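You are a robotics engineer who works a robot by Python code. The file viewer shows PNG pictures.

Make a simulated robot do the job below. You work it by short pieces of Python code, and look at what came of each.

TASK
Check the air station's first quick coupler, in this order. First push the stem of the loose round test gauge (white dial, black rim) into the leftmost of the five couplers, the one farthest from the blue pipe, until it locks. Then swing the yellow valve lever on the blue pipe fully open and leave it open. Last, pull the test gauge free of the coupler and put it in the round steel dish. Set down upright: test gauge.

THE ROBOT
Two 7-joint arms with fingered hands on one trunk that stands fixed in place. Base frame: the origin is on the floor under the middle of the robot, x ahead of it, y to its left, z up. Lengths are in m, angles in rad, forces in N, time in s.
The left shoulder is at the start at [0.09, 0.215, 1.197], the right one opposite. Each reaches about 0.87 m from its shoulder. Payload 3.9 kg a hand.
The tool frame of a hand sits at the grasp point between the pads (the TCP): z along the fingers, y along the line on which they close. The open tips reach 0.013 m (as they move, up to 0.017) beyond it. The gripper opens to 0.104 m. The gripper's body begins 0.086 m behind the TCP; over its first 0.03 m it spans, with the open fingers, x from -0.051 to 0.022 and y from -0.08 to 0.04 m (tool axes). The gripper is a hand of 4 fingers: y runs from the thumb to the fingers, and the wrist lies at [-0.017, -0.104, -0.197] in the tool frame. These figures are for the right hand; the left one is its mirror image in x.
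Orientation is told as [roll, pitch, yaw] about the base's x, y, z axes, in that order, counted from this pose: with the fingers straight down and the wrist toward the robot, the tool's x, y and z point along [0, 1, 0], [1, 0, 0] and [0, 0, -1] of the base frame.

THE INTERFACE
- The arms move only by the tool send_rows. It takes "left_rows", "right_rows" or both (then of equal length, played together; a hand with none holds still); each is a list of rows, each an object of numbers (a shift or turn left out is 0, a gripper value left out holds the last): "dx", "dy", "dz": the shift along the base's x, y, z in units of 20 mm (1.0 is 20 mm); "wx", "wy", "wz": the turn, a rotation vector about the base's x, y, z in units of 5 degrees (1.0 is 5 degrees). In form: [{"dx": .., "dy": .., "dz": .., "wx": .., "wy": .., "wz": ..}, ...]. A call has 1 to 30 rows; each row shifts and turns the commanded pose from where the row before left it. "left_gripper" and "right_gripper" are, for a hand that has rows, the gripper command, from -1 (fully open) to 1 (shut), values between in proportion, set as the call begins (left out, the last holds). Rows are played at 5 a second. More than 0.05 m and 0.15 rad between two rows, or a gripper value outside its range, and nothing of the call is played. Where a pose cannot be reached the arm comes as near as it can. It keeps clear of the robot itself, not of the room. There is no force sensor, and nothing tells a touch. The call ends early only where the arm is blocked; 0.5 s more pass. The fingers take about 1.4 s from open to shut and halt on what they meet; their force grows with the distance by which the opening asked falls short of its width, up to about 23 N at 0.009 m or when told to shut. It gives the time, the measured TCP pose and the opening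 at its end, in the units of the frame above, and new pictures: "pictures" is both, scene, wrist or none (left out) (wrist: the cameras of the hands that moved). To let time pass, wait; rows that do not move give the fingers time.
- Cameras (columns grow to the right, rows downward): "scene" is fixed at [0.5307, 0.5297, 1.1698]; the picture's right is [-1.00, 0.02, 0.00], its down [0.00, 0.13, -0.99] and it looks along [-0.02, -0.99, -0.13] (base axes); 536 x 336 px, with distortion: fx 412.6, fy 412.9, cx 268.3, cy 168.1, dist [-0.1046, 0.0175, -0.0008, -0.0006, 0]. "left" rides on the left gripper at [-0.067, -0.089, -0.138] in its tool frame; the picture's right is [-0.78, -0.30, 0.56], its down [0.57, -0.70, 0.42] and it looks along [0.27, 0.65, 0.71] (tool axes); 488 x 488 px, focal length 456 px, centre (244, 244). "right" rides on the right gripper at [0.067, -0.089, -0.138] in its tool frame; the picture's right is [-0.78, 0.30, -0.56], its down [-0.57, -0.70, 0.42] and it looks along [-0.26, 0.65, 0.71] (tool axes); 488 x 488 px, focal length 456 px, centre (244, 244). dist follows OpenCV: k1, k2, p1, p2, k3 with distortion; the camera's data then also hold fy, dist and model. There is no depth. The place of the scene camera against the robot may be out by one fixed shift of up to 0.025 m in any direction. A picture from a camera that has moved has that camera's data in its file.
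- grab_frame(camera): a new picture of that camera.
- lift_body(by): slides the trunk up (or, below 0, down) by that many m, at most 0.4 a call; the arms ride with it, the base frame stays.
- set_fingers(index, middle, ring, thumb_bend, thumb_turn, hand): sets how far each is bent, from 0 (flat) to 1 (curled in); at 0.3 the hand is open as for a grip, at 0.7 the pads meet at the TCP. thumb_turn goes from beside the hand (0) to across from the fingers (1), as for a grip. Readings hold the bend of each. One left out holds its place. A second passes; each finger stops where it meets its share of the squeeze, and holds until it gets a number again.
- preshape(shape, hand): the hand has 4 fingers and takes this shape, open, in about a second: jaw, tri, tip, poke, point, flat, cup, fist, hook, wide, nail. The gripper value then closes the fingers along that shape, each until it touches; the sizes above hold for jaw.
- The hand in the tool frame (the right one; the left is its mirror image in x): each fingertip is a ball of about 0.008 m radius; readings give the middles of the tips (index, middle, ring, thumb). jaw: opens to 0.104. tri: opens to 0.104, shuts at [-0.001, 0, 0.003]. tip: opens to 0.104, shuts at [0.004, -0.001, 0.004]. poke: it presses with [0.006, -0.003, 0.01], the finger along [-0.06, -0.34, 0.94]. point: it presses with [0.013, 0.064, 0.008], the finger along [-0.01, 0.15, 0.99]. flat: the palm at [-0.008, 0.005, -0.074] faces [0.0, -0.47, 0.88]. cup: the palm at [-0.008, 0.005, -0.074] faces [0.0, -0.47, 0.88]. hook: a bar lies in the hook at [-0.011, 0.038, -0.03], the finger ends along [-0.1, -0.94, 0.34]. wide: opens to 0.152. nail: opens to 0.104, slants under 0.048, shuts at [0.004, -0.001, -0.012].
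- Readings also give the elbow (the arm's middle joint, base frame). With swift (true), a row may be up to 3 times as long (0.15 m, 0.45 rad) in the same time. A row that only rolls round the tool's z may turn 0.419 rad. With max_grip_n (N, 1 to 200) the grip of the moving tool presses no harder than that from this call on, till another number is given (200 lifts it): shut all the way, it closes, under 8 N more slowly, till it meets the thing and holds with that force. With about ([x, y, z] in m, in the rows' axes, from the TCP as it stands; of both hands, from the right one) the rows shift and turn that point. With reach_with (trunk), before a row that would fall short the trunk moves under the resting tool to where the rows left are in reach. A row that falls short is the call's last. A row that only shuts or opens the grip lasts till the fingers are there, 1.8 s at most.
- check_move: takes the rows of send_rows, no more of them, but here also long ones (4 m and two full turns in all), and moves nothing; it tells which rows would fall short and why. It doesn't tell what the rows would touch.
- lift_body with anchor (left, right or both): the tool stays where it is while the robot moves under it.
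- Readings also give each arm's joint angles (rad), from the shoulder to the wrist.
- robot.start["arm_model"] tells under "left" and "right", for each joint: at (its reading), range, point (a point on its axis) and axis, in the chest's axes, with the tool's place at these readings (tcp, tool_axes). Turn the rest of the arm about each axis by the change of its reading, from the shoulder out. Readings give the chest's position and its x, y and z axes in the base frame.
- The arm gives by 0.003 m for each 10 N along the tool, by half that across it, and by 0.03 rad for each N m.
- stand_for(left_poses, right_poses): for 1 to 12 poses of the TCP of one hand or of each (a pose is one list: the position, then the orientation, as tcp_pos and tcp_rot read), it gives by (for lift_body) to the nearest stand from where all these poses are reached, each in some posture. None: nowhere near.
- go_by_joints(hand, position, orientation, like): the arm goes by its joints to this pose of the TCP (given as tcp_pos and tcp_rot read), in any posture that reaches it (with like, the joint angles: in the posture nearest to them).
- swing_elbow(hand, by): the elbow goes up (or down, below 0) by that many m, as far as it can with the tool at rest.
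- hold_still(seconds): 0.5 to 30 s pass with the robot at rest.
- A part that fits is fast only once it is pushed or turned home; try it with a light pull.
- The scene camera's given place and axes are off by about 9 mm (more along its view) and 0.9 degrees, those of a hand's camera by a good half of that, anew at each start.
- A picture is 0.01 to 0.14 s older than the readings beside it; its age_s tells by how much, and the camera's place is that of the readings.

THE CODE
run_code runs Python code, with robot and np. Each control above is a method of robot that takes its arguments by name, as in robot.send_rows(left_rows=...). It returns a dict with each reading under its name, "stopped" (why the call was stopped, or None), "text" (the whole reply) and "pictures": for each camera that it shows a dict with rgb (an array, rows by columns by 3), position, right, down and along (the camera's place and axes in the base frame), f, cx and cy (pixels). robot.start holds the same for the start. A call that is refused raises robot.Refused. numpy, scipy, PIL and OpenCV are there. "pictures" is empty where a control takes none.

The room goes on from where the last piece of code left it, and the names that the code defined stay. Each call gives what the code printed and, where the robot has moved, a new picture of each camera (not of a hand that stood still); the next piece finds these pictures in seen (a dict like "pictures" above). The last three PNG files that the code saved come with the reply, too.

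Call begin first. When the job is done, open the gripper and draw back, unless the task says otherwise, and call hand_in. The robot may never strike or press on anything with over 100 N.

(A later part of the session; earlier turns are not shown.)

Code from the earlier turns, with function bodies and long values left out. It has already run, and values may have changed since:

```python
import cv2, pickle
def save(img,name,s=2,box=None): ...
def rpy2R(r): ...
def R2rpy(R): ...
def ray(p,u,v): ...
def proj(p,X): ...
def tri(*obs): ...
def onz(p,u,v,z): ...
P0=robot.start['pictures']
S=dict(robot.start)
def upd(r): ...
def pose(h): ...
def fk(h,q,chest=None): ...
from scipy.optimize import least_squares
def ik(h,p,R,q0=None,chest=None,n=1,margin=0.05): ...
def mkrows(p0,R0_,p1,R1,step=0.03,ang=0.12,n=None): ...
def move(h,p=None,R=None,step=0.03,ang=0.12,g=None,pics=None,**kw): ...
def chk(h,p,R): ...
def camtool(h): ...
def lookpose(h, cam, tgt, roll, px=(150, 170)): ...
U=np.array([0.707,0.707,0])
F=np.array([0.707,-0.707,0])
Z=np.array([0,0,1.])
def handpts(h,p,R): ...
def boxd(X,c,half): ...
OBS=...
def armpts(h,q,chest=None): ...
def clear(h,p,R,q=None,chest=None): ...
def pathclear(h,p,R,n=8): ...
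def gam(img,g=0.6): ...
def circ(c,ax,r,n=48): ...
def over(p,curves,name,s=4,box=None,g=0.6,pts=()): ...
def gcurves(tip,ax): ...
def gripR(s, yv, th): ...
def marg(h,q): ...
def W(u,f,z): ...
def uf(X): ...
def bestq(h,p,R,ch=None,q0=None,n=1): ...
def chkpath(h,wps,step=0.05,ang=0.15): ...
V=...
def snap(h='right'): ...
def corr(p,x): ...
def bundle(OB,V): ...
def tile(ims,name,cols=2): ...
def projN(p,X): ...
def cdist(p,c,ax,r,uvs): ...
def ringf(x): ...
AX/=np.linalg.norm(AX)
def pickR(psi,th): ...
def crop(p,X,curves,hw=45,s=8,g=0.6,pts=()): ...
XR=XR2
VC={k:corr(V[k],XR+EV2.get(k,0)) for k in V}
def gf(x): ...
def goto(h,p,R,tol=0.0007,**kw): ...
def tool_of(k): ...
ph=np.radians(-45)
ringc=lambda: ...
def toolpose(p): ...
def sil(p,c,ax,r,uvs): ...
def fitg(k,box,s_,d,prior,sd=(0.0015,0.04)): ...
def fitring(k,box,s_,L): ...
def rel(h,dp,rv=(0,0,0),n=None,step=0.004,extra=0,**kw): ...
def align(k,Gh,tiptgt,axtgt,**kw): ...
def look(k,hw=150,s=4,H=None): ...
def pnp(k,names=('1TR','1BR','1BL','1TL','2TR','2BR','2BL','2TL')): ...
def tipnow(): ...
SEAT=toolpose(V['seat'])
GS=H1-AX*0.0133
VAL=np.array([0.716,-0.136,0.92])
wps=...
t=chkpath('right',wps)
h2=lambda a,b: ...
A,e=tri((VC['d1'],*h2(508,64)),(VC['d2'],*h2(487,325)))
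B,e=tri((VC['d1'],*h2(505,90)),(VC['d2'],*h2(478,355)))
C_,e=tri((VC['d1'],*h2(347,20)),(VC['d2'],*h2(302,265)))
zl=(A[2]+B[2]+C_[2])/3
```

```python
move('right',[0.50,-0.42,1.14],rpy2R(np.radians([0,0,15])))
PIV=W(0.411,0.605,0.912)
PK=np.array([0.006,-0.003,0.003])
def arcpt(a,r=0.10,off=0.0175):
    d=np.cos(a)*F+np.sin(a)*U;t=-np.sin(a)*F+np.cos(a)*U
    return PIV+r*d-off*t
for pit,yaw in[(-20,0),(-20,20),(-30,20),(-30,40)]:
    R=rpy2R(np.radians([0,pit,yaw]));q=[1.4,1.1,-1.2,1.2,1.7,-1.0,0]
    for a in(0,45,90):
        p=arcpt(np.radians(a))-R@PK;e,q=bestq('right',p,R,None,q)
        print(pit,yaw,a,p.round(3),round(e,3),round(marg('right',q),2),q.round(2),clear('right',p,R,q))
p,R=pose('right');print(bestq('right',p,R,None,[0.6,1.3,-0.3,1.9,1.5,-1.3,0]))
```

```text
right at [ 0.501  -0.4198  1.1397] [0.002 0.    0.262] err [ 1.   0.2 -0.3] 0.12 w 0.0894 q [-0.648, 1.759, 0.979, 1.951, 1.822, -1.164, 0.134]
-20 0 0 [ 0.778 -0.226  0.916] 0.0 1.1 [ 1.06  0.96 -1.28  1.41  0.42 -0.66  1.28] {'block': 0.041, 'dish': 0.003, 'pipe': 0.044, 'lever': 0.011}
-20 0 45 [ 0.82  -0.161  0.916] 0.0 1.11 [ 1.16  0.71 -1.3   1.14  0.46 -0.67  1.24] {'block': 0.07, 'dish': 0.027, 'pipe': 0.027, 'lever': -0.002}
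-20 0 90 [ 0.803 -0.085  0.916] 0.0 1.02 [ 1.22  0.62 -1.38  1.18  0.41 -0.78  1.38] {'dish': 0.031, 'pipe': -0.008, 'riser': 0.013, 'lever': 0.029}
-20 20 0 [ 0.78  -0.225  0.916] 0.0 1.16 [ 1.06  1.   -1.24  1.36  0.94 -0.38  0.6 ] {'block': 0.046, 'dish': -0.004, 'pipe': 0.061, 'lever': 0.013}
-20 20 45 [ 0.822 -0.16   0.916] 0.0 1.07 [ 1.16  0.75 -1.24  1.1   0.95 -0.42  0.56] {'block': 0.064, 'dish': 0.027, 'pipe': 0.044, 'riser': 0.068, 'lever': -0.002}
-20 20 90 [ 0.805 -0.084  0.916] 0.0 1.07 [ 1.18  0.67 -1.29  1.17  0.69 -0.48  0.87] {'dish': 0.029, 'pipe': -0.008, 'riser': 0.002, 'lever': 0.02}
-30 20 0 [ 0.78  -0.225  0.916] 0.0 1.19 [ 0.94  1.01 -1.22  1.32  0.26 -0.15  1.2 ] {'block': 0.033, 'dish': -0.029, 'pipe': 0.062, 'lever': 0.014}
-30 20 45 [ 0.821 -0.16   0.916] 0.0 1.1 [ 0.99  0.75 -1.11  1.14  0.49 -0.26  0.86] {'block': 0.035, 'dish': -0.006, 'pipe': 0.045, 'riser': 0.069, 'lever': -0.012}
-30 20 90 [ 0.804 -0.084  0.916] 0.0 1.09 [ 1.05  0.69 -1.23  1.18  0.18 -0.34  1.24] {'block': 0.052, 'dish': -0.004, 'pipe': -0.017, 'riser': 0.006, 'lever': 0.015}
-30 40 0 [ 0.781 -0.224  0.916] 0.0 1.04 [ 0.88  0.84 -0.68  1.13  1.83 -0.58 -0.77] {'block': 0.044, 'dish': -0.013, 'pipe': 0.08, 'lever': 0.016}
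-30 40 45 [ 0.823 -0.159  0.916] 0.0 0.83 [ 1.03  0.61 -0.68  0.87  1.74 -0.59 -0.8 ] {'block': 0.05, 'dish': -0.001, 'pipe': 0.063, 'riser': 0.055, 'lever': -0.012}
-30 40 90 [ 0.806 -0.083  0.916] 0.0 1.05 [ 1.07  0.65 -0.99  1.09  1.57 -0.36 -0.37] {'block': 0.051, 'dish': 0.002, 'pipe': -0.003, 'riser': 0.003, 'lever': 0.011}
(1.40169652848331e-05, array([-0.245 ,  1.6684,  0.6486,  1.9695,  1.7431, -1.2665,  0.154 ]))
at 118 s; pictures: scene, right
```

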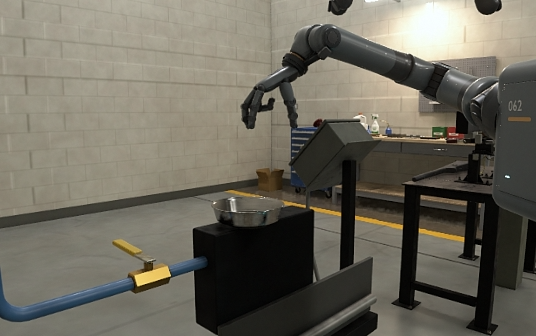

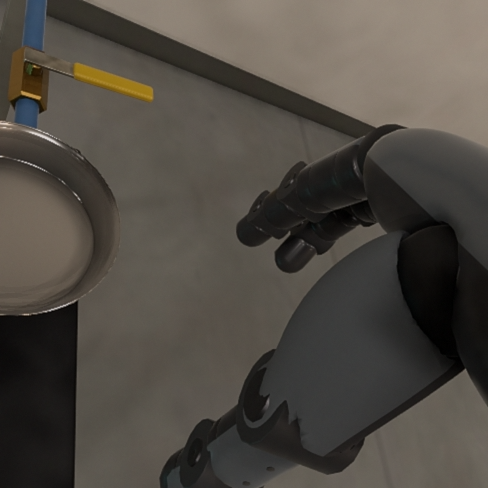

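```python
V['d3']=dict(seen['right']);VC['d3']=corr(V['d3'],XR)
DE={'d1':(2,[(80,70),(200,100),(300,170),(355,260),(366,340),(345,415),(280,480),(160,511),(60,495),(0,468)],[(80,155),(180,175),(260,230),(300,295),(308,350)]),
'd2':(2,[(0,438),(80,468),(160,540),(205,640),(217,720),(195,820),(140,910),(80,970)],[(0,511),(70,545),(125,605),(150,690),(145,760)]),
'd3':(1,[(0,121),(60,140),(105,185),(120,240),(100,285),(50,312),(0,314)],[(0,157),(45,172),(80,205)])}
def df(x):
    r=[]
    for k,(s_,a,b) in DE.items():
        r.append(cdist(VC[k],[x[0],x[1],x[2]],Z,x[3],np.array(a)/s_-.5));r.append(cdist(VC[k],[x[0],x[1],x[4]],Z,x[5],np.array(b)/s_-.5))
    return np.concatenate(r)
s=least_squares(df,[0.555,-0.29,0.97,0.075,0.94,0.06],x_scale=0.001,loss='soft_l1');print(s.x,np.sqrt(np.mean(s.fun**2)));D=s.x
dc=[circ([D[0],D[1],D[2]],Z,D[3]),circ([D[0],D[1],D[4]],Z,D[5])]
for k,n in(('d1','a.png'),('g4','b.png')):over(VC[k],dc,n,2)
def clear2(h,p,R,q):
    P=np.vstack([handpts(h,p,R)]);A=armpts(h,q)
    def dd(P):
        r=np.maximum(np.linalg.norm(P[:,:2]-D[:2],axis=1)-D[3],0);z=np.maximum(P[:,2]-D[2],0);return np.hypot(r,z).min()
    return round(dd(P)-0.012,3),round(dd(A)-0.05,3)
for pit,yaw in[(-10,0),(-10,20),(-5,10)]:
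    R=rpy2R(np.radians([0,pit,yaw]));q=[1.4,1.1,-1.2,1.2,1.7,-1.0,0]
    for a in(0,45,90):
        p=arcpt(np.radians(a))-R@PK;e,q=bestq('right',p,R,None,q)
        print(pit,yaw,a,p.round(3),round(e,3),round(marg('right',q),2),q.round(2),clear2('right',p,R,q))
```

```text
[ 0.5513 -0.2832  0.9781  0.0752  0.9489  0.0633] 1.0131929157331236
-10 0 0 [ 0.779 -0.226  0.915] 0.0 1.18 [ 1.15  0.91 -1.28  1.33  0.79 -0.76  1.01] (np.float64(0.065), np.float64(0.047))
-10 0 45 [ 0.821 -0.161  0.915] 0.0 0.99 [ 1.28  0.66 -1.37  1.02  0.86 -0.74  0.99] (np.float64(0.118), np.float64(0.07))
-10 0 90 [ 0.804 -0.085  0.915] 0.0 0.97 [ 1.33  0.57 -1.42  1.07  0.78 -0.82  1.15] (np.float64(0.146), np.float64(0.076))
-10 20 0 [ 0.781 -0.225  0.915] 0.0 1.21 [ 1.17  0.93 -1.24  1.25  1.24 -0.59  0.35] (np.float64(0.069), np.float64(0.053))
-10 20 45 [ 0.823 -0.159  0.915] 0.0 0.9 [ 1.3   0.66 -1.33  0.93  1.32 -0.58  0.3 ] (np.float64(0.128), np.float64(0.075))
-10 20 90 [ 0.806 -0.084  0.915] 0.0 1.0 [ 1.31  0.6  -1.36  1.04  1.09 -0.62  0.59] (np.float64(0.145), np.float64(0.076))
-5 10 0 [ 0.78  -0.226  0.915] 0.0 1.19 [ 1.21  0.89 -1.27  1.23  1.11 -0.73  0.6 ] (np.float64(0.084), np.float64(0.063))
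-5 10 45 [ 0.822 -0.16   0.915] 0.0 0.84 [ 1.36  0.61 -1.41  0.88  1.25 -0.69  0.55] (np.float64(0.133), np.float64(0.085))
-5 10 90 [ 0.805 -0.084  0.915] 0.0 0.93 [ 1.38  0.54 -1.43  0.97  1.09 -0.75  0.78] (np.float64(0.154), np.float64(0.089))
at 118 s; pictures: a.png, b.png
```

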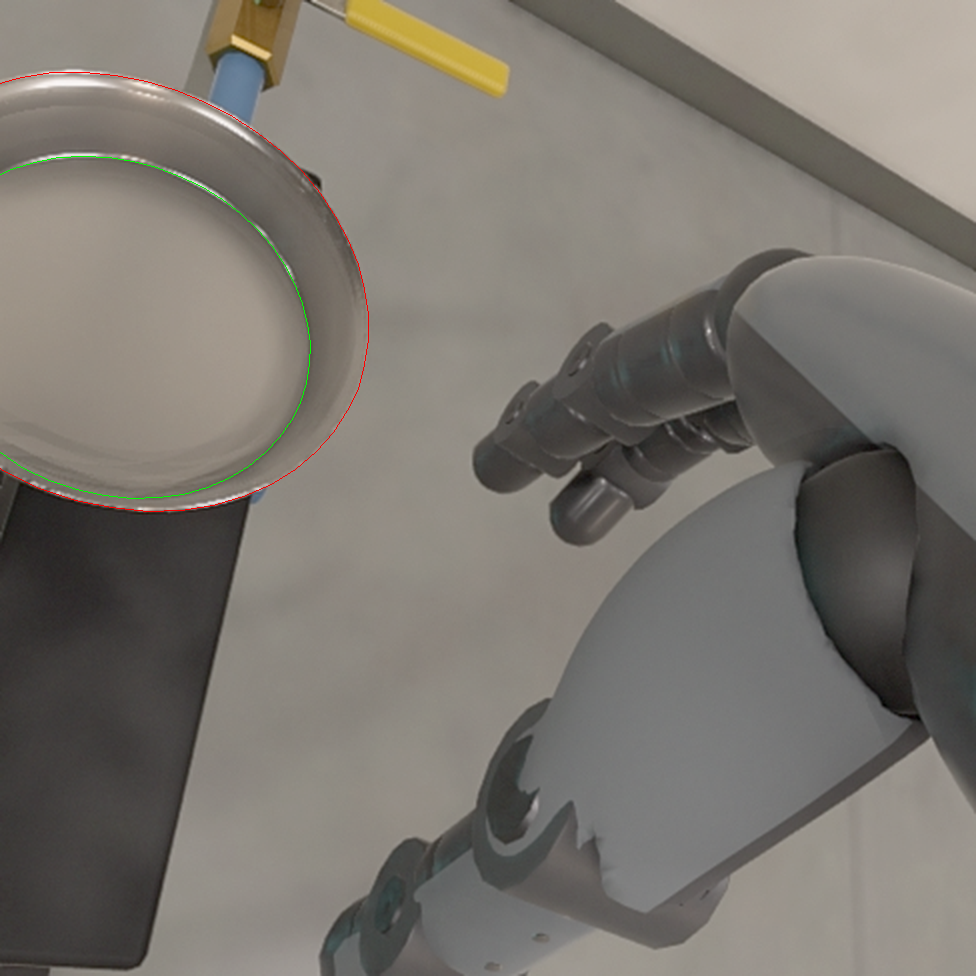

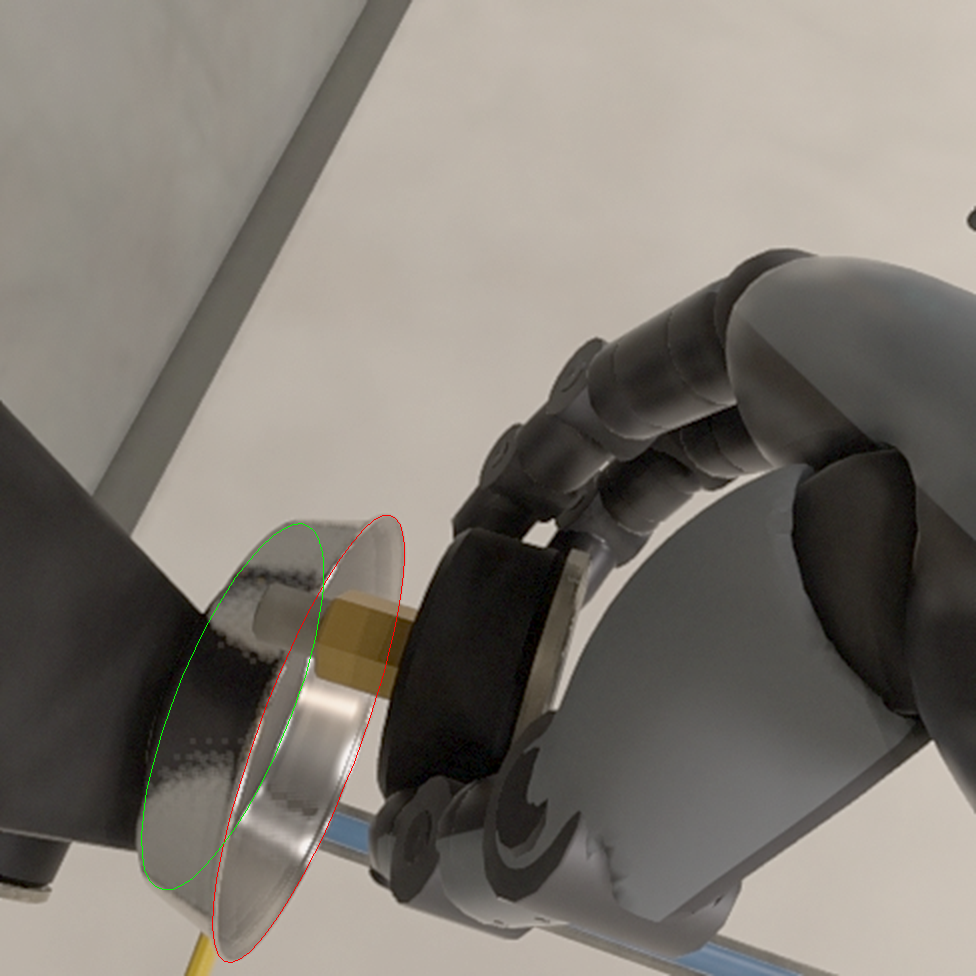

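```python
upd(robot.swing_elbow(hand='right',by=-0.10));print(S['right_joint angles'],S['right_elbow'])
upd(robot.preshape(shape='poke',hand='right'));print(S['right_fingertips'])
RV=rpy2R(np.radians([0,-10,10]))
pa=arcpt(0,off=0.03)-RV@PK
t=chkpath('right',[(np.array([0.66,-0.31,1.08]),RV),(pa+Z*0.07,RV),(pa,RV)]);print(t)
```

```text
[0.138, 1.422, 0.445, 1.998, 1.557, -1.522, 0.18] [0.1152, -0.5129, 1.1387]
[[0.0068, 0.0049, 0.0041], [-0.0107, -0.0034, -0.0414], [-0.0303, -0.0074, -0.0478], [0.0135, -0.0001, -0.0363]]
every row is in reach
at 122 s; pictures: scene, right
```

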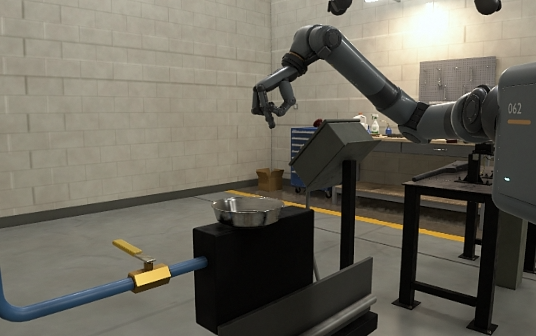

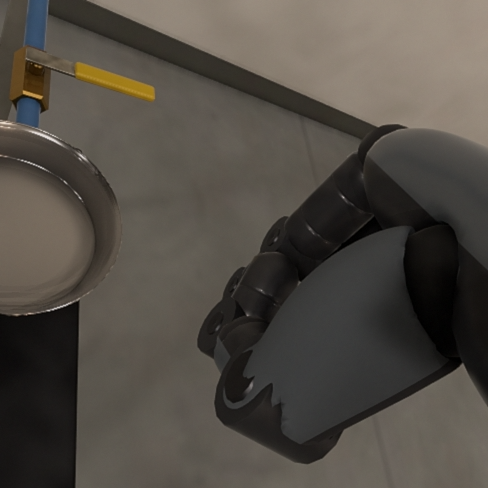

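```python
PK=np.array([0.0068,0.0049,0.004]);pa=arcpt(0,off=0.03)-RV@PK
move('right',[0.66,-0.31,1.08],RV,step=0.04);V['v0']=snap();VC['v0']=corr(V['v0'],XR)
move('right',pa+Z*0.07,RV,step=0.03);V['v1']=snap();VC['v1']=corr(V['v1'],XR)
print(S['right_elbow'])
def levc(a,z0=0.9095,z1=0.919):
    d=np.cos(a)*F+np.sin(a)*U;t=-np.sin(a)*F+np.cos(a)*U;P=PIV*[1,1,0]
    return [np.array([P+r*d+w*t+Z*z for r,w,z in[(0.038,-0.009,z0+.003),(0.125,-0.009,z1),(0.125,0.009,z1),(0.038,0.009,z0+.003),(0.038,-0.009,z0+.003)]]),circ(P+Z*z0,Z,0.006)]
over(VC['v1'],levc(0),'a.png',2.5);over(VC['v0'],levc(0),'b.png',2.5)
```

```text
right at [ 0.6587 -0.3092  1.0793] [ 0.    -0.172  0.181] err [-1.3  0.8 -0.7] 0.4 w 0.0 q [0.698, 1.204, -0.372, 1.857, 1.073, -1.187, 0.471]
right at [ 0.7638 -0.239   0.985 ] [ 0.    -0.173  0.173] err [ 0.3 -2.3 -0.1] 0.12 w 0.0 q [0.916, 0.822, -0.661, 1.408, 0.82, -1.021, 0.459]
[0.3062, -0.3812, 1.0829]
at 126 s; pictures: scene, right, a.png, b.png
```

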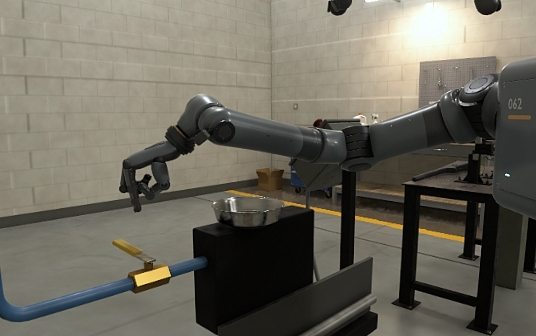

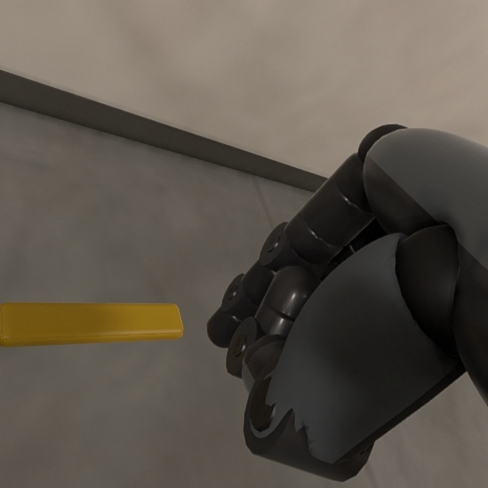

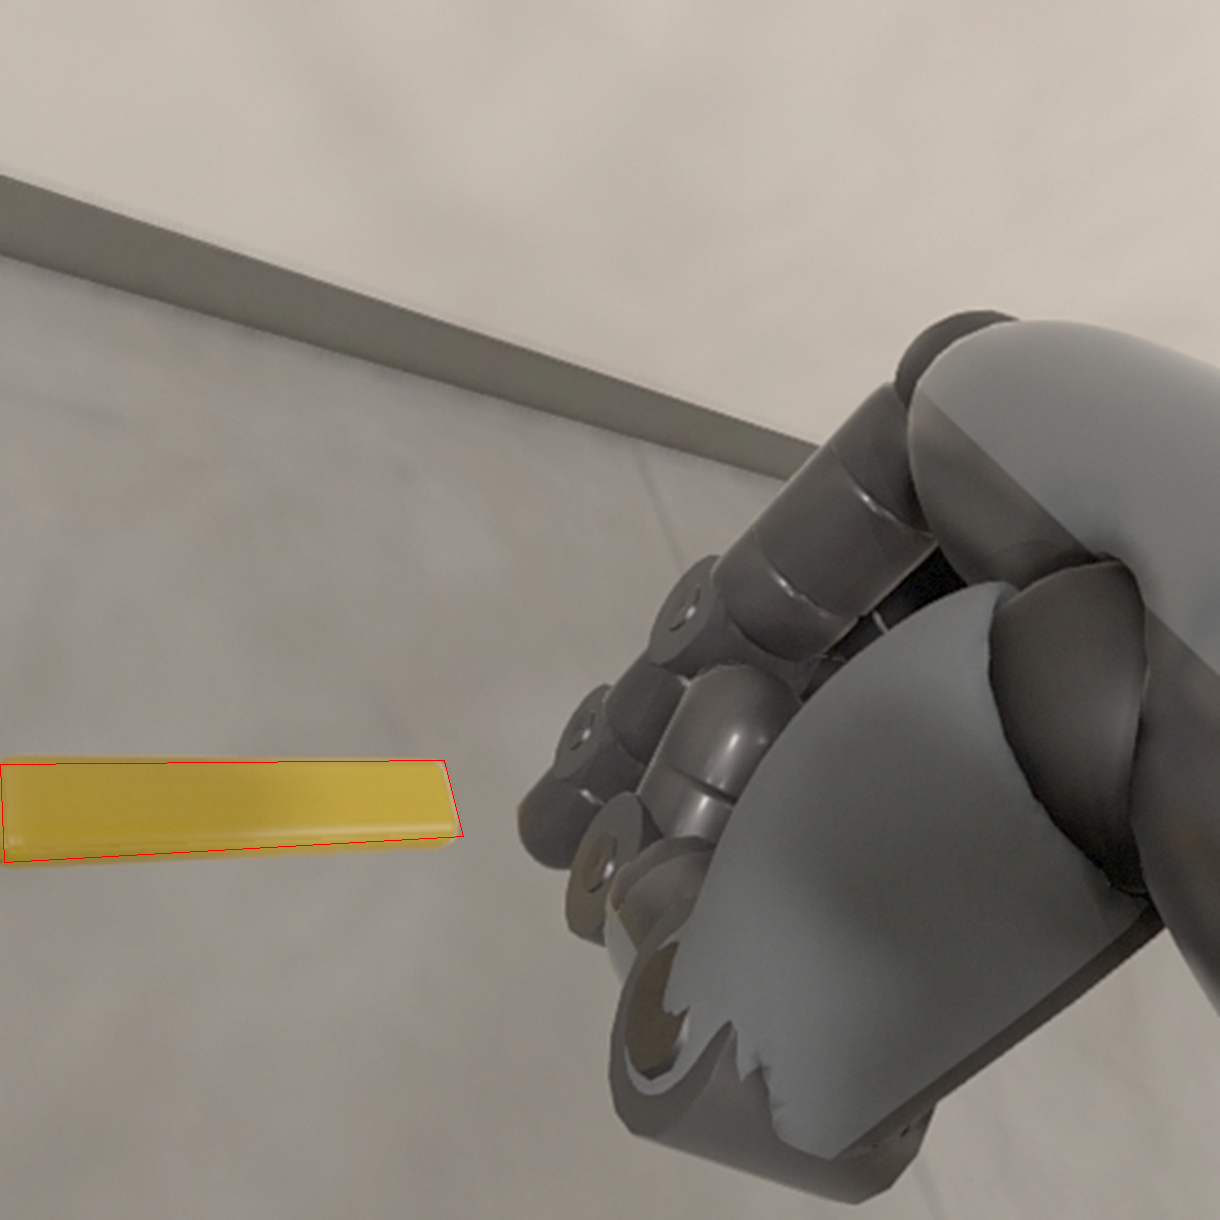

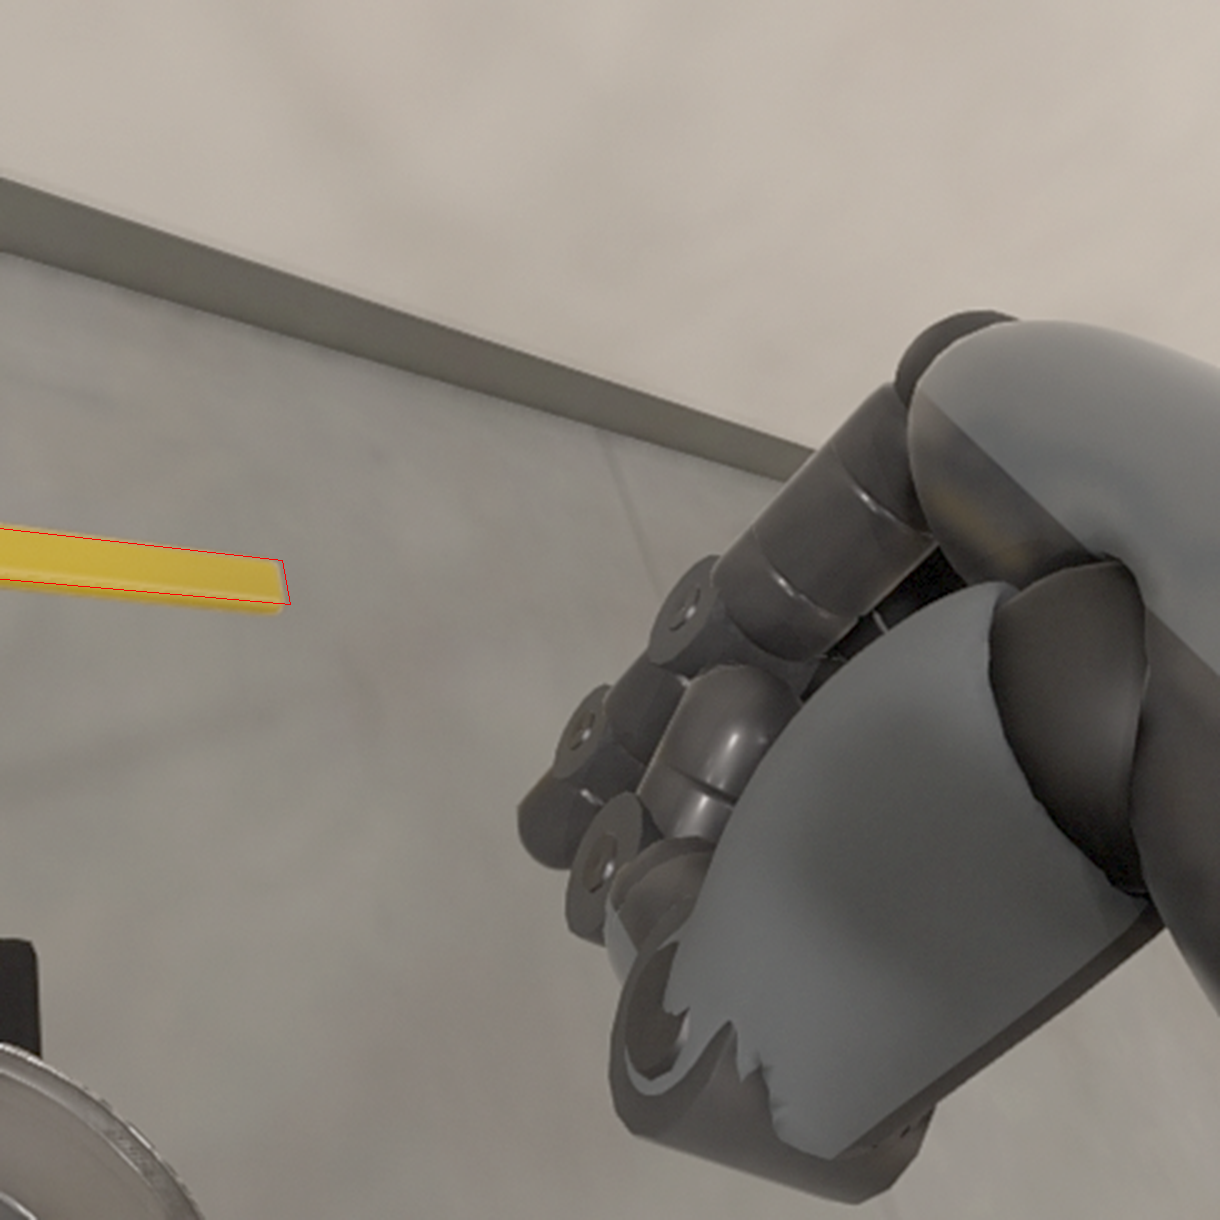

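```python
upd(robot.swing_elbow(hand='right',by=0.05));print(S['right_elbow'],S['right_joint angles'])
PIV=W(0.411,0.605,0.908);pa=arcpt(0,off=0.03)-RV@PK
move('right',pa,RV,step=0.012);print(clear2('right',*pose('right'),S['right_joint angles']),S['right_elbow'])
V['v2']=snap();save(gam(V['v2']['rgb']),'b.png',1.5)
def swing(a0,a1,n,prev):
    rows=[]
    for a in np.linspace(a0,a1,n+1)[1:]:
        p=arcpt(np.radians(a))-RV@PK;d=(p-prev)/0.02;prev=p;rows.append(dict(dx=float(d[0]),dy=float(d[1]),dz=float(d[2])))
    upd(robot.send_rows(right_rows=rows));p1,R1=pose('right')
    print('err',uf(p1-prev)*1000,S['right_tcp_rot'],S['right_fingertips'][0],clear2('right',p1,R1,S['right_joint angles']));return prev
rel('right',U*0.010,step=0.004)
prev=swing(0,20,10,pa+U*0.010)
V['v3']=snap();VC['v3']=corr(V['v3'],XR);over(VC['v3'],levc(np.radians(20)),'a.png',2)
```

```text
[0.3043, -0.4047, 1.1319] [1.073, 0.988, -0.974, 1.438, 0.974, -0.871, 0.604]
right at [ 0.7641 -0.2368  0.9121] [ 0.    -0.173  0.173] err [ 0.6 -0.1  1. ] 0.12 w 0.0 q [0.974, 0.918, -1.002, 1.377, 0.86, -0.761, 0.639]
(np.float64(0.056), np.float64(0.035)) [0.3047, -0.3978, 1.0976]
err [-3.0063  0.7737 -0.3884] [0.0, -0.175, 0.171] [0.0072, -0.0006, 0.0032] (np.float64(0.085), np.float64(0.055))
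at 133 s; pictures: scene, right, b.png, a.png
```

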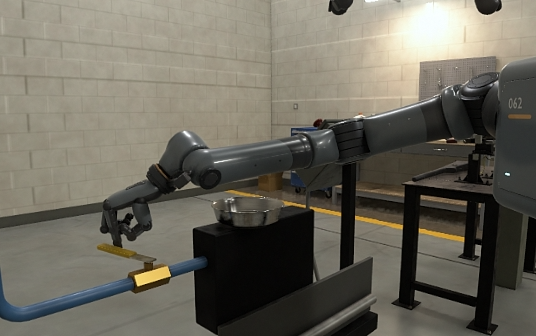

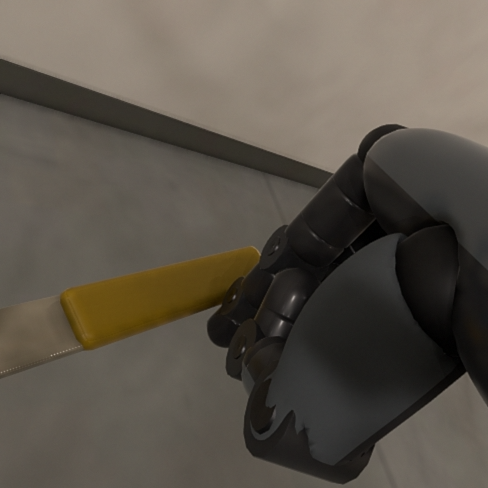

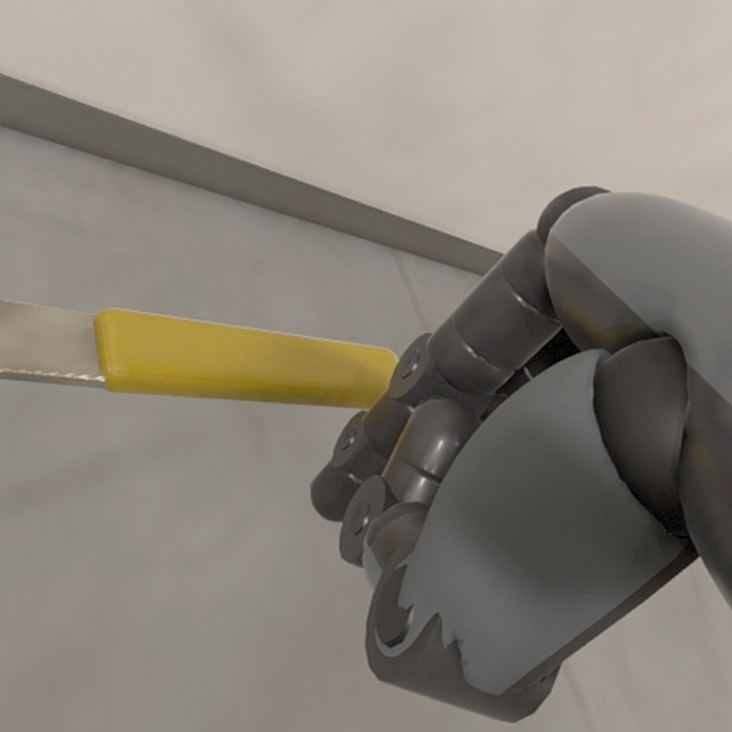

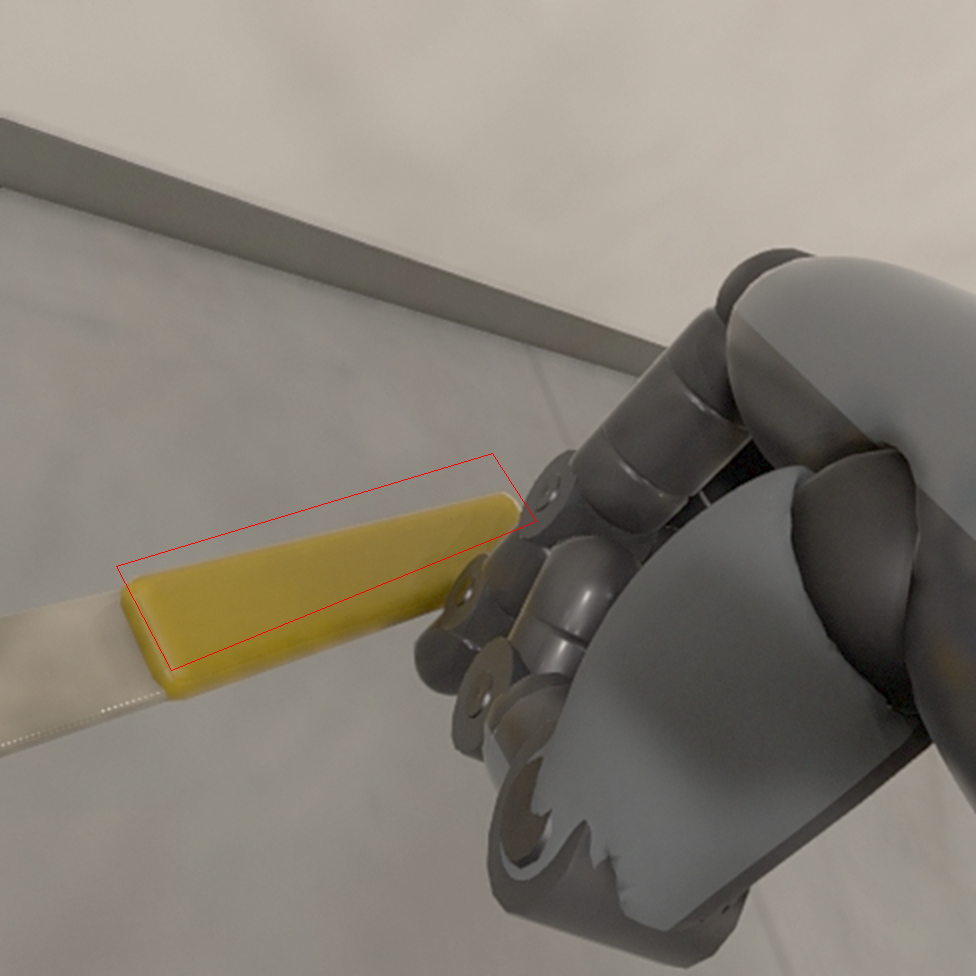

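```python
PK=np.array([0.007,-0.001,0.003])
prev=swing(20,50,12,prev)
V['v4']=snap();VC['v4']=corr(V['v4'],XR);over(VC['v4'],levc(np.radians(50)),'b.png',1.5)
prev=swing(50,78,12,prev)
V['v5']=snap();VC['v5']=corr(V['v5'],XR);over(VC['v5'],levc(np.radians(78)),'a.png',1.5)
```

```text
err [-1.8567  1.413   1.8719] [0.0, -0.175, 0.171] [0.0074, 0.001, 0.0036] (np.float64(0.121), np.float64(0.057))
err [-1.7523  3.9179  0.7719] [-0.002, -0.174, 0.168] [0.0072, 0.0, 0.0026] (np.float64(0.137), np.float64(0.056))
at 140 s; pictures: scene, right, b.png, a.png
```

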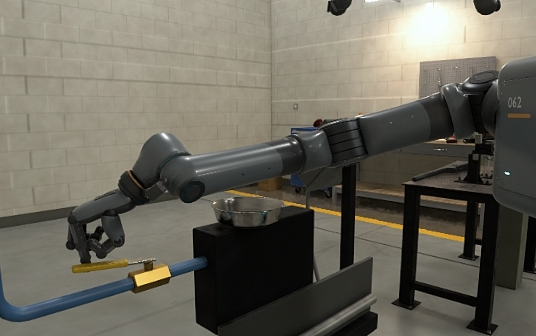

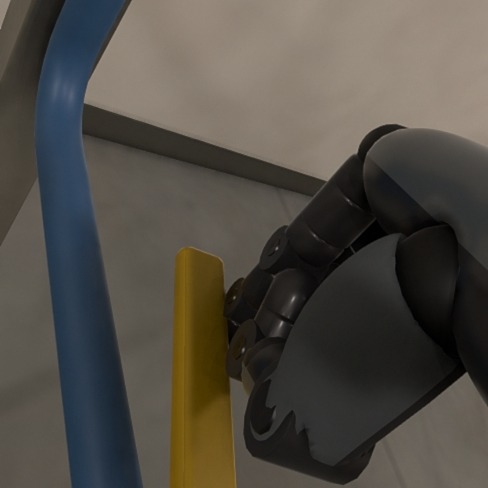

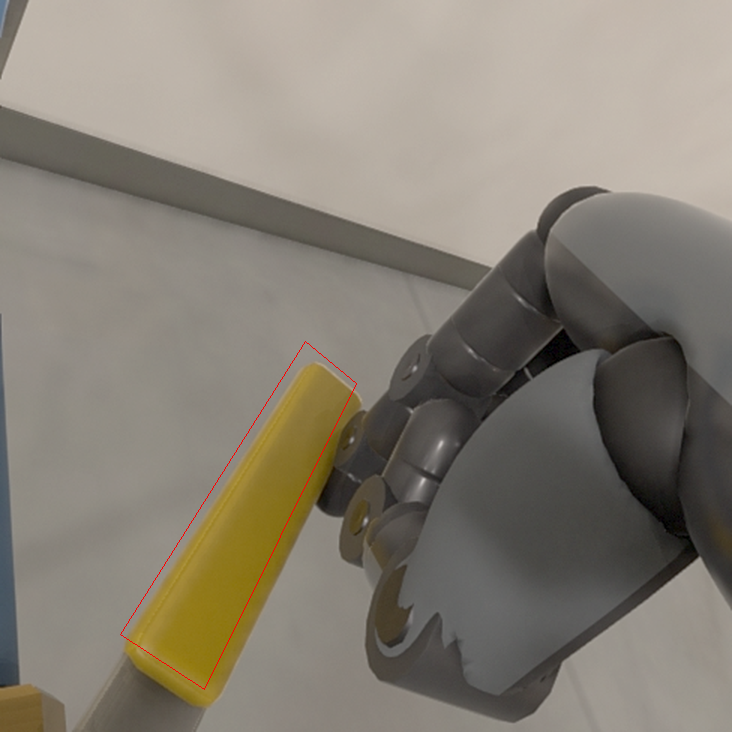

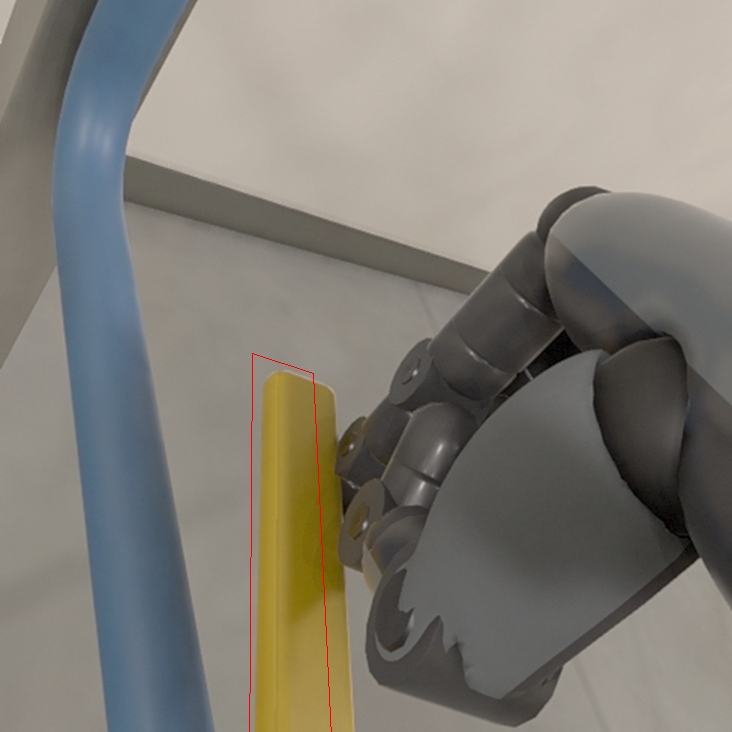

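```python
def levang(p):
    hsv=cv2.cvtColor(p['rgb'],cv2.COLOR_RGB2HSV);m=((hsv[...,0]>17)&(hsv[...,0]<30)&(hsv[...,1]>170)&(hsv[...,2]>50)).astype(np.uint8)
    n,l,st,_=cv2.connectedComponentsWithStats(m);i=1+np.argmax(st[1:,4]);ys,xs=np.nonzero(l==i)
    X=np.array([uf(onz(p,x,y,0.915)) for x,y in zip(xs[::15],ys[::15])])[:,:2]-[0.411,0.605]
    r=np.linalg.norm(X,axis=1);k=r>0.108
    return np.degrees(np.arctan2(X[k,0],X[k,1])).mean().round(1)
print(levang(VC['v5']))
a0=78
for a in(87,91,94,97):
    prev=swing(a0,a,3,prev);a0=a;V['v6']=snap();VC['v6']=corr(V['v6'],XR);print(a,'lever',levang(VC['v6']))
over(VC['v6'],levc(np.radians(90)),'a.png',1.5)
```

```text
74.8
err [-0.4415  3.6998  0.0719] [-0.002, -0.174, 0.167] [0.0065, 0.0027, 0.0038] (np.float64(0.14), np.float64(0.054))
87 lever 84.0
err [-1.2186  3.7267  0.5719] [-0.002, -0.174, 0.168] [0.0074, 0.0009, 0.004] (np.float64(0.14), np.float64(0.052))
91 lever 88.3
err [-0.8448  4.2585 -0.3281] [-0.002, -0.174, 0.167] [0.0074, 0.0009, 0.004] (np.float64(0.14), np.float64(0.052))
94 lever 89.8
err [-1.8912  9.9095 -1.0281] [-0.005, -0.176, 0.163] [0.0067, 0.0019, 0.0038] (np.float64(0.139), np.float64(0.051))
97 lever 89.7
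at 147 s; pictures: scene, right, a.png
```

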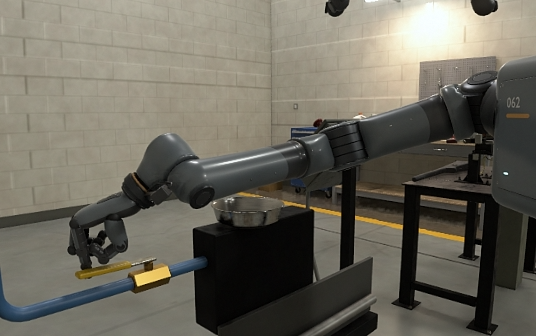

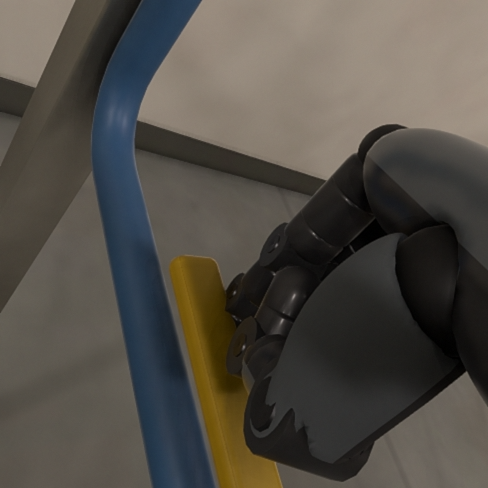

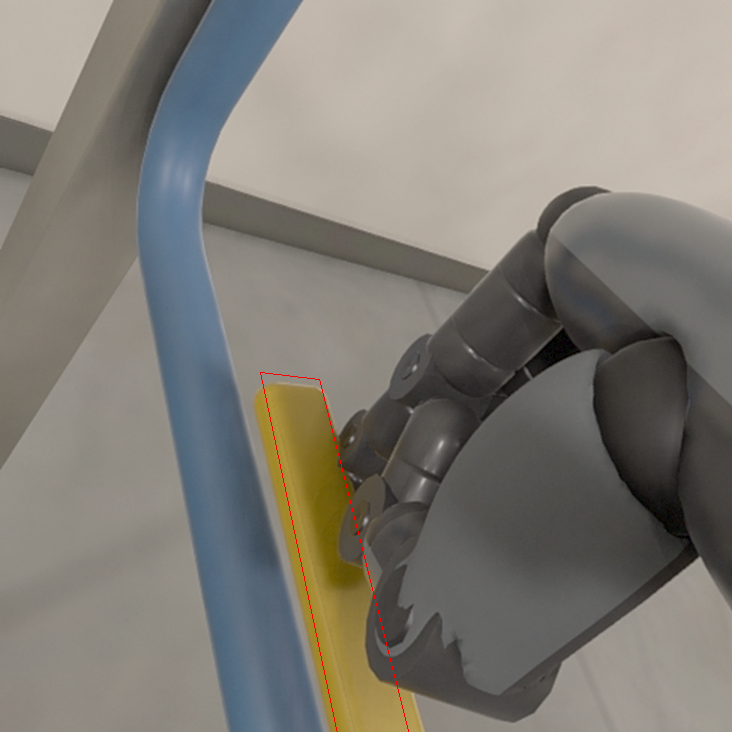

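```python
rel('right',F*0.025,step=0.005)
rel('right',Z*0.12,step=0.02)
move('right',[0.68,-0.24,1.10],rpy2R(np.radians([0,5,30])))
V['v7']=snap();VC['v7']=corr(V['v7'],XR);print(levang(VC['v7']))
over(VC['v7'],levc(np.radians(90))+dc,'a.png',2)
```

```text
right at [ 0.6789 -0.2377  1.102 ] [0.    0.085 0.524] err [-1.1  2.3  2. ] 0.13 w 0.0 q [1.223, 1.094, -0.771, 1.513, 1.463, -1.358, 0.124]
89.6
at 153 s; pictures: scene, right, a.png
```

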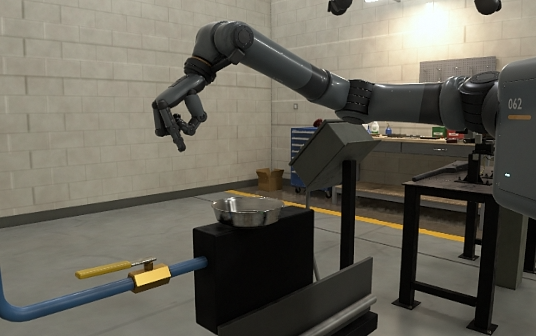

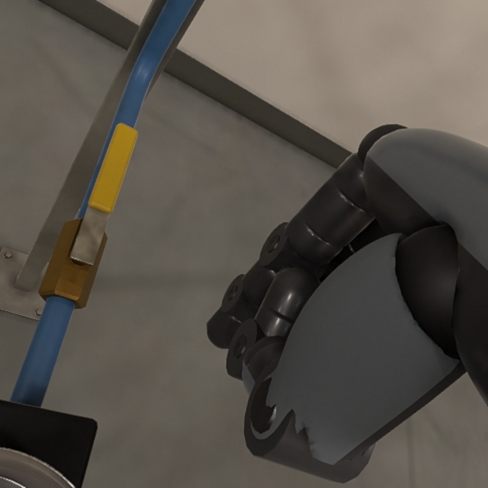

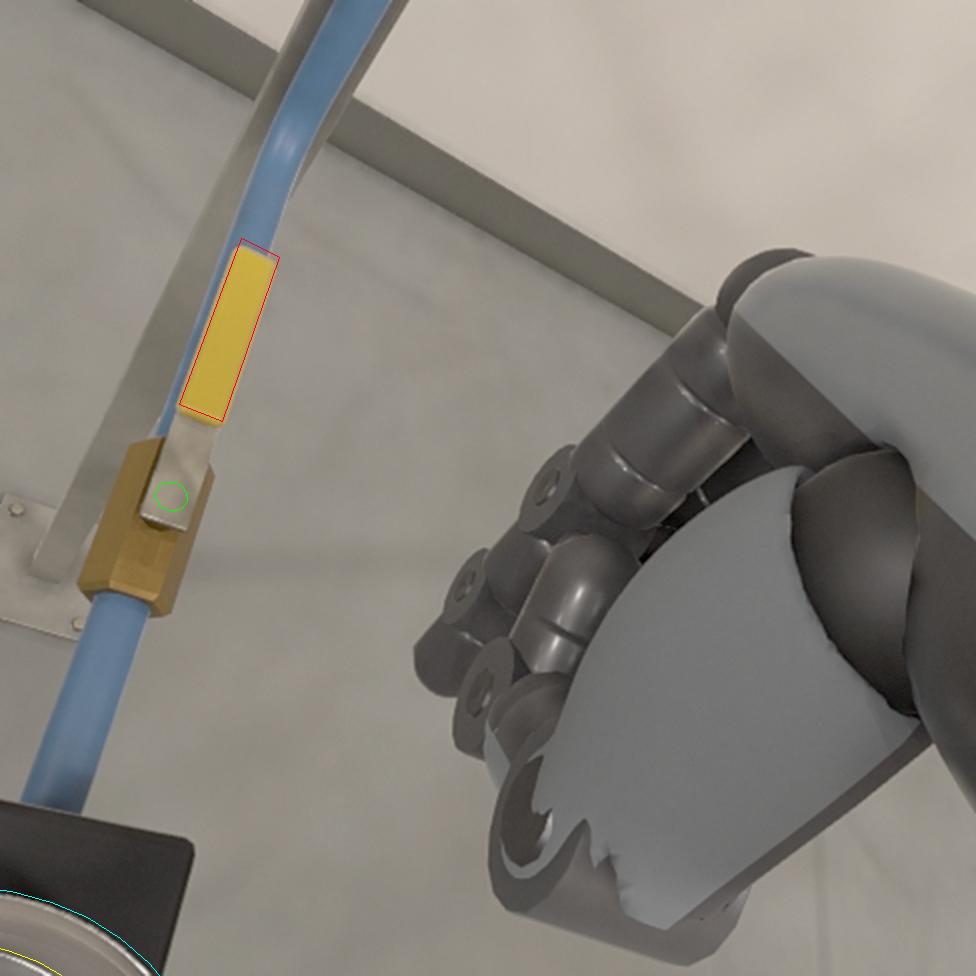

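```python
upd(robot.preshape(shape='tri',hand='right'));print(S['right_width'])
TH2=np.radians(32);RG=gripR(-AX,np.cos(ph)*U+np.sin(ph)*Z,TH2)
wps=[(np.array([0.52,-0.43,1.10]),rpy2R(np.radians([0,10,25]))),(np.array([0.41,-0.57,1.0]),rpy2R(np.radians([5,20,35]))),(np.array([0.368,-0.612,0.89]),RG)]
t=chkpath('right',wps);print(t)
if t.startswith('every'):
    for a,b in wps:move('right',a,b,g=-1)
    upd(robot.lift_body(by=-0.17));print(pose('right')[0],S['right_joint angles'])
V['r0']=snap();VC['r0']=corr(V['r0'],XR)
crop(VC['r0'],GS+AX*0.03,gcurves(GS,AX),90,6,0.55).save('a.png')
```

```text
0.0928
every row is in reach
right at [ 0.5207 -0.4313  1.1004] [0.    0.172 0.44 ] err [ 0.7 -1.3  0.4] 0.26 w 0.1035 q [0.742, 1.848, -0.532, 1.826, 1.958, -1.222, -0.127]
right at [ 0.4106 -0.5699  0.9983] [0.085 0.349 0.605] err [ 0.6  0.1 -1.7] 0.32 w 0.1035 q [0.538, 2.037, -0.782, 1.637, 2.276, -1.187, -0.77]
right at [ 0.3679 -0.6105  0.8901] [0.568 0.783 0.807] err [-0.1  1.5  0.1] 0.44 w 0.1035 q [0.691, 1.461, -0.916, 1.061, 1.845, -1.747, -0.7]
[ 0.3673 -0.6106  0.7208] [0.689, 1.468, -0.918, 1.068, 1.845, -1.742, -0.695]
box 43 268
at 163 s; pictures: scene, right, left, a.png
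```

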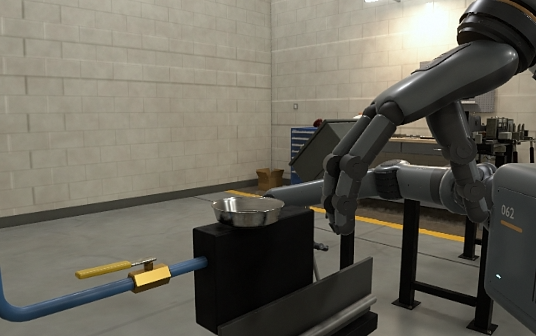

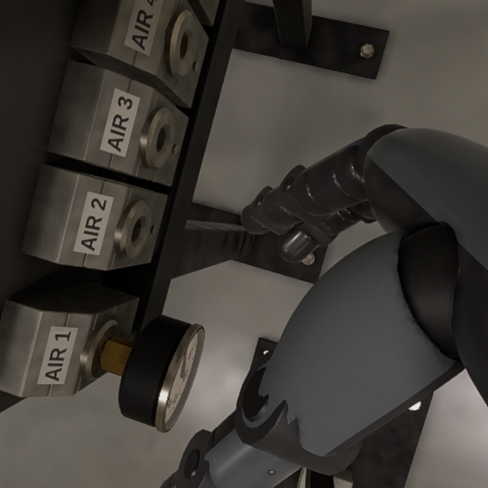

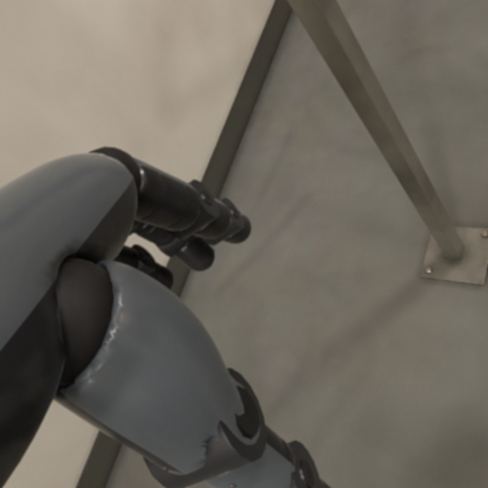

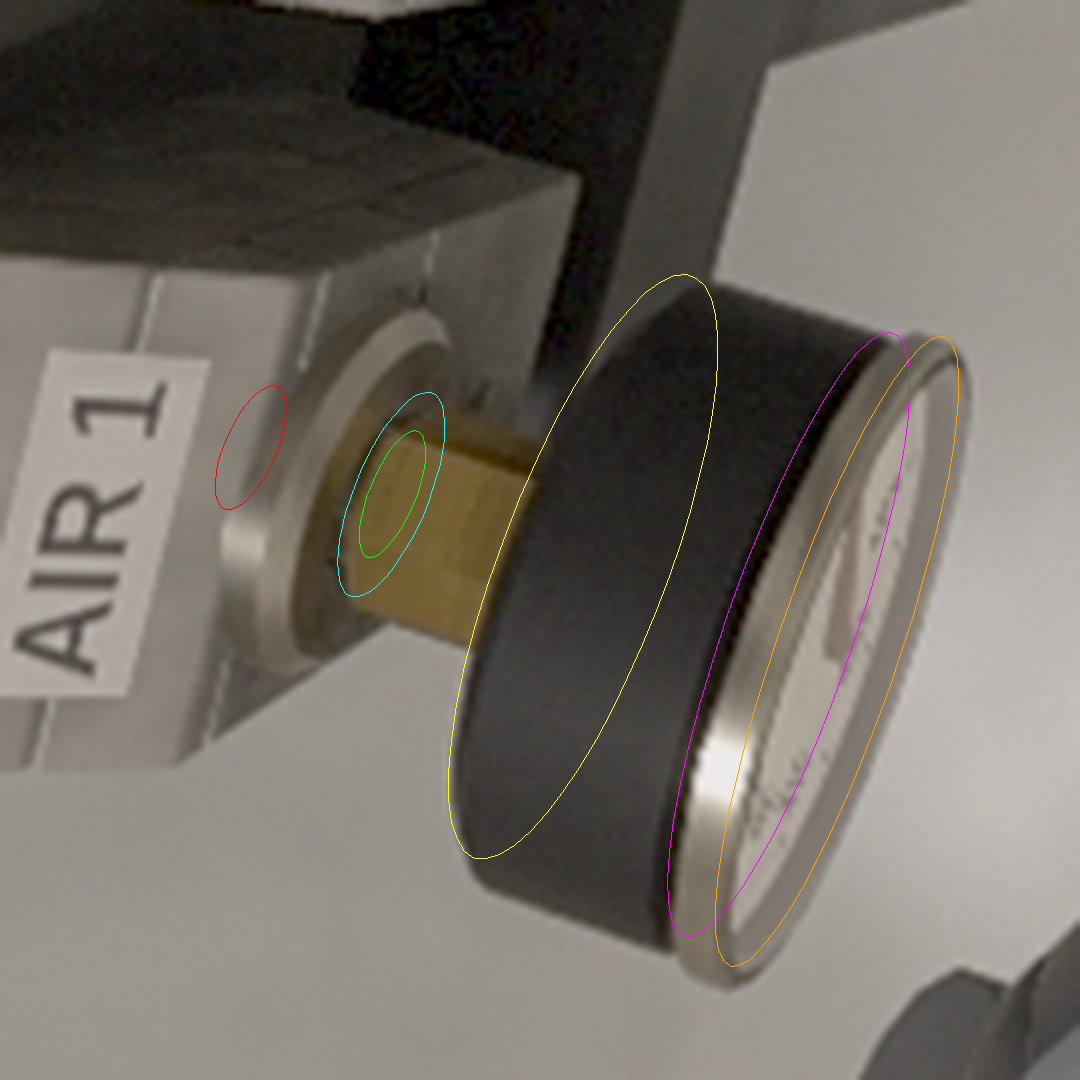

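```python
GCs=GS+AX*0.046
for k,phd in(('r1',-15),('r2',-72)):
    R=gripR(-AX,np.cos(np.radians(phd))*U+np.sin(np.radians(phd))*Z,np.radians(28));p=GCs-R[:,2]*0.075
    e,q=bestq('right',p,R);print(round(e,3),marg('right',q),clear('right',p,R,q),chkpath('right',[(p,R)]))
    move('right',p,R,step=0.015,ang=0.07);V[k]=snap();VC[k]=corr(V[k],XR)
crop(VC['r1'],GS+AX*0.035,gcurves(GS,AX),90,6,0.55).save('a.png')
crop(VC['r2'],GS+AX*0.035,gcurves(GS,AX),90,6,0.55).save('b.png')
```

```text
0.0 0.38336128135175507 {'coup': 0.042} every row is in reach
right at [ 0.3386 -0.6284  0.7197] [0.486 0.26  0.794] err [ 1.2 -1.5  1. ] 0.24 w 0.1035 q [0.417, 1.613, -0.745, 0.974, 2.32, -1.625, -1.162]
0.0 0.44307401106889865 {'block': 0.015, 'coup': 0.037} every row is in reach
right at [ 0.3697 -0.593   0.6734] [0.511 1.255 0.813] err [ 0.3  1.1 -1.8] 0.52 w 0.1035 q [0.74, 1.253, -1.073, 1.075, 1.475, -1.826, -0.426]
box 47 275
box 53 285
at 169 s; pictures: scene, right, a.png, b.png
```

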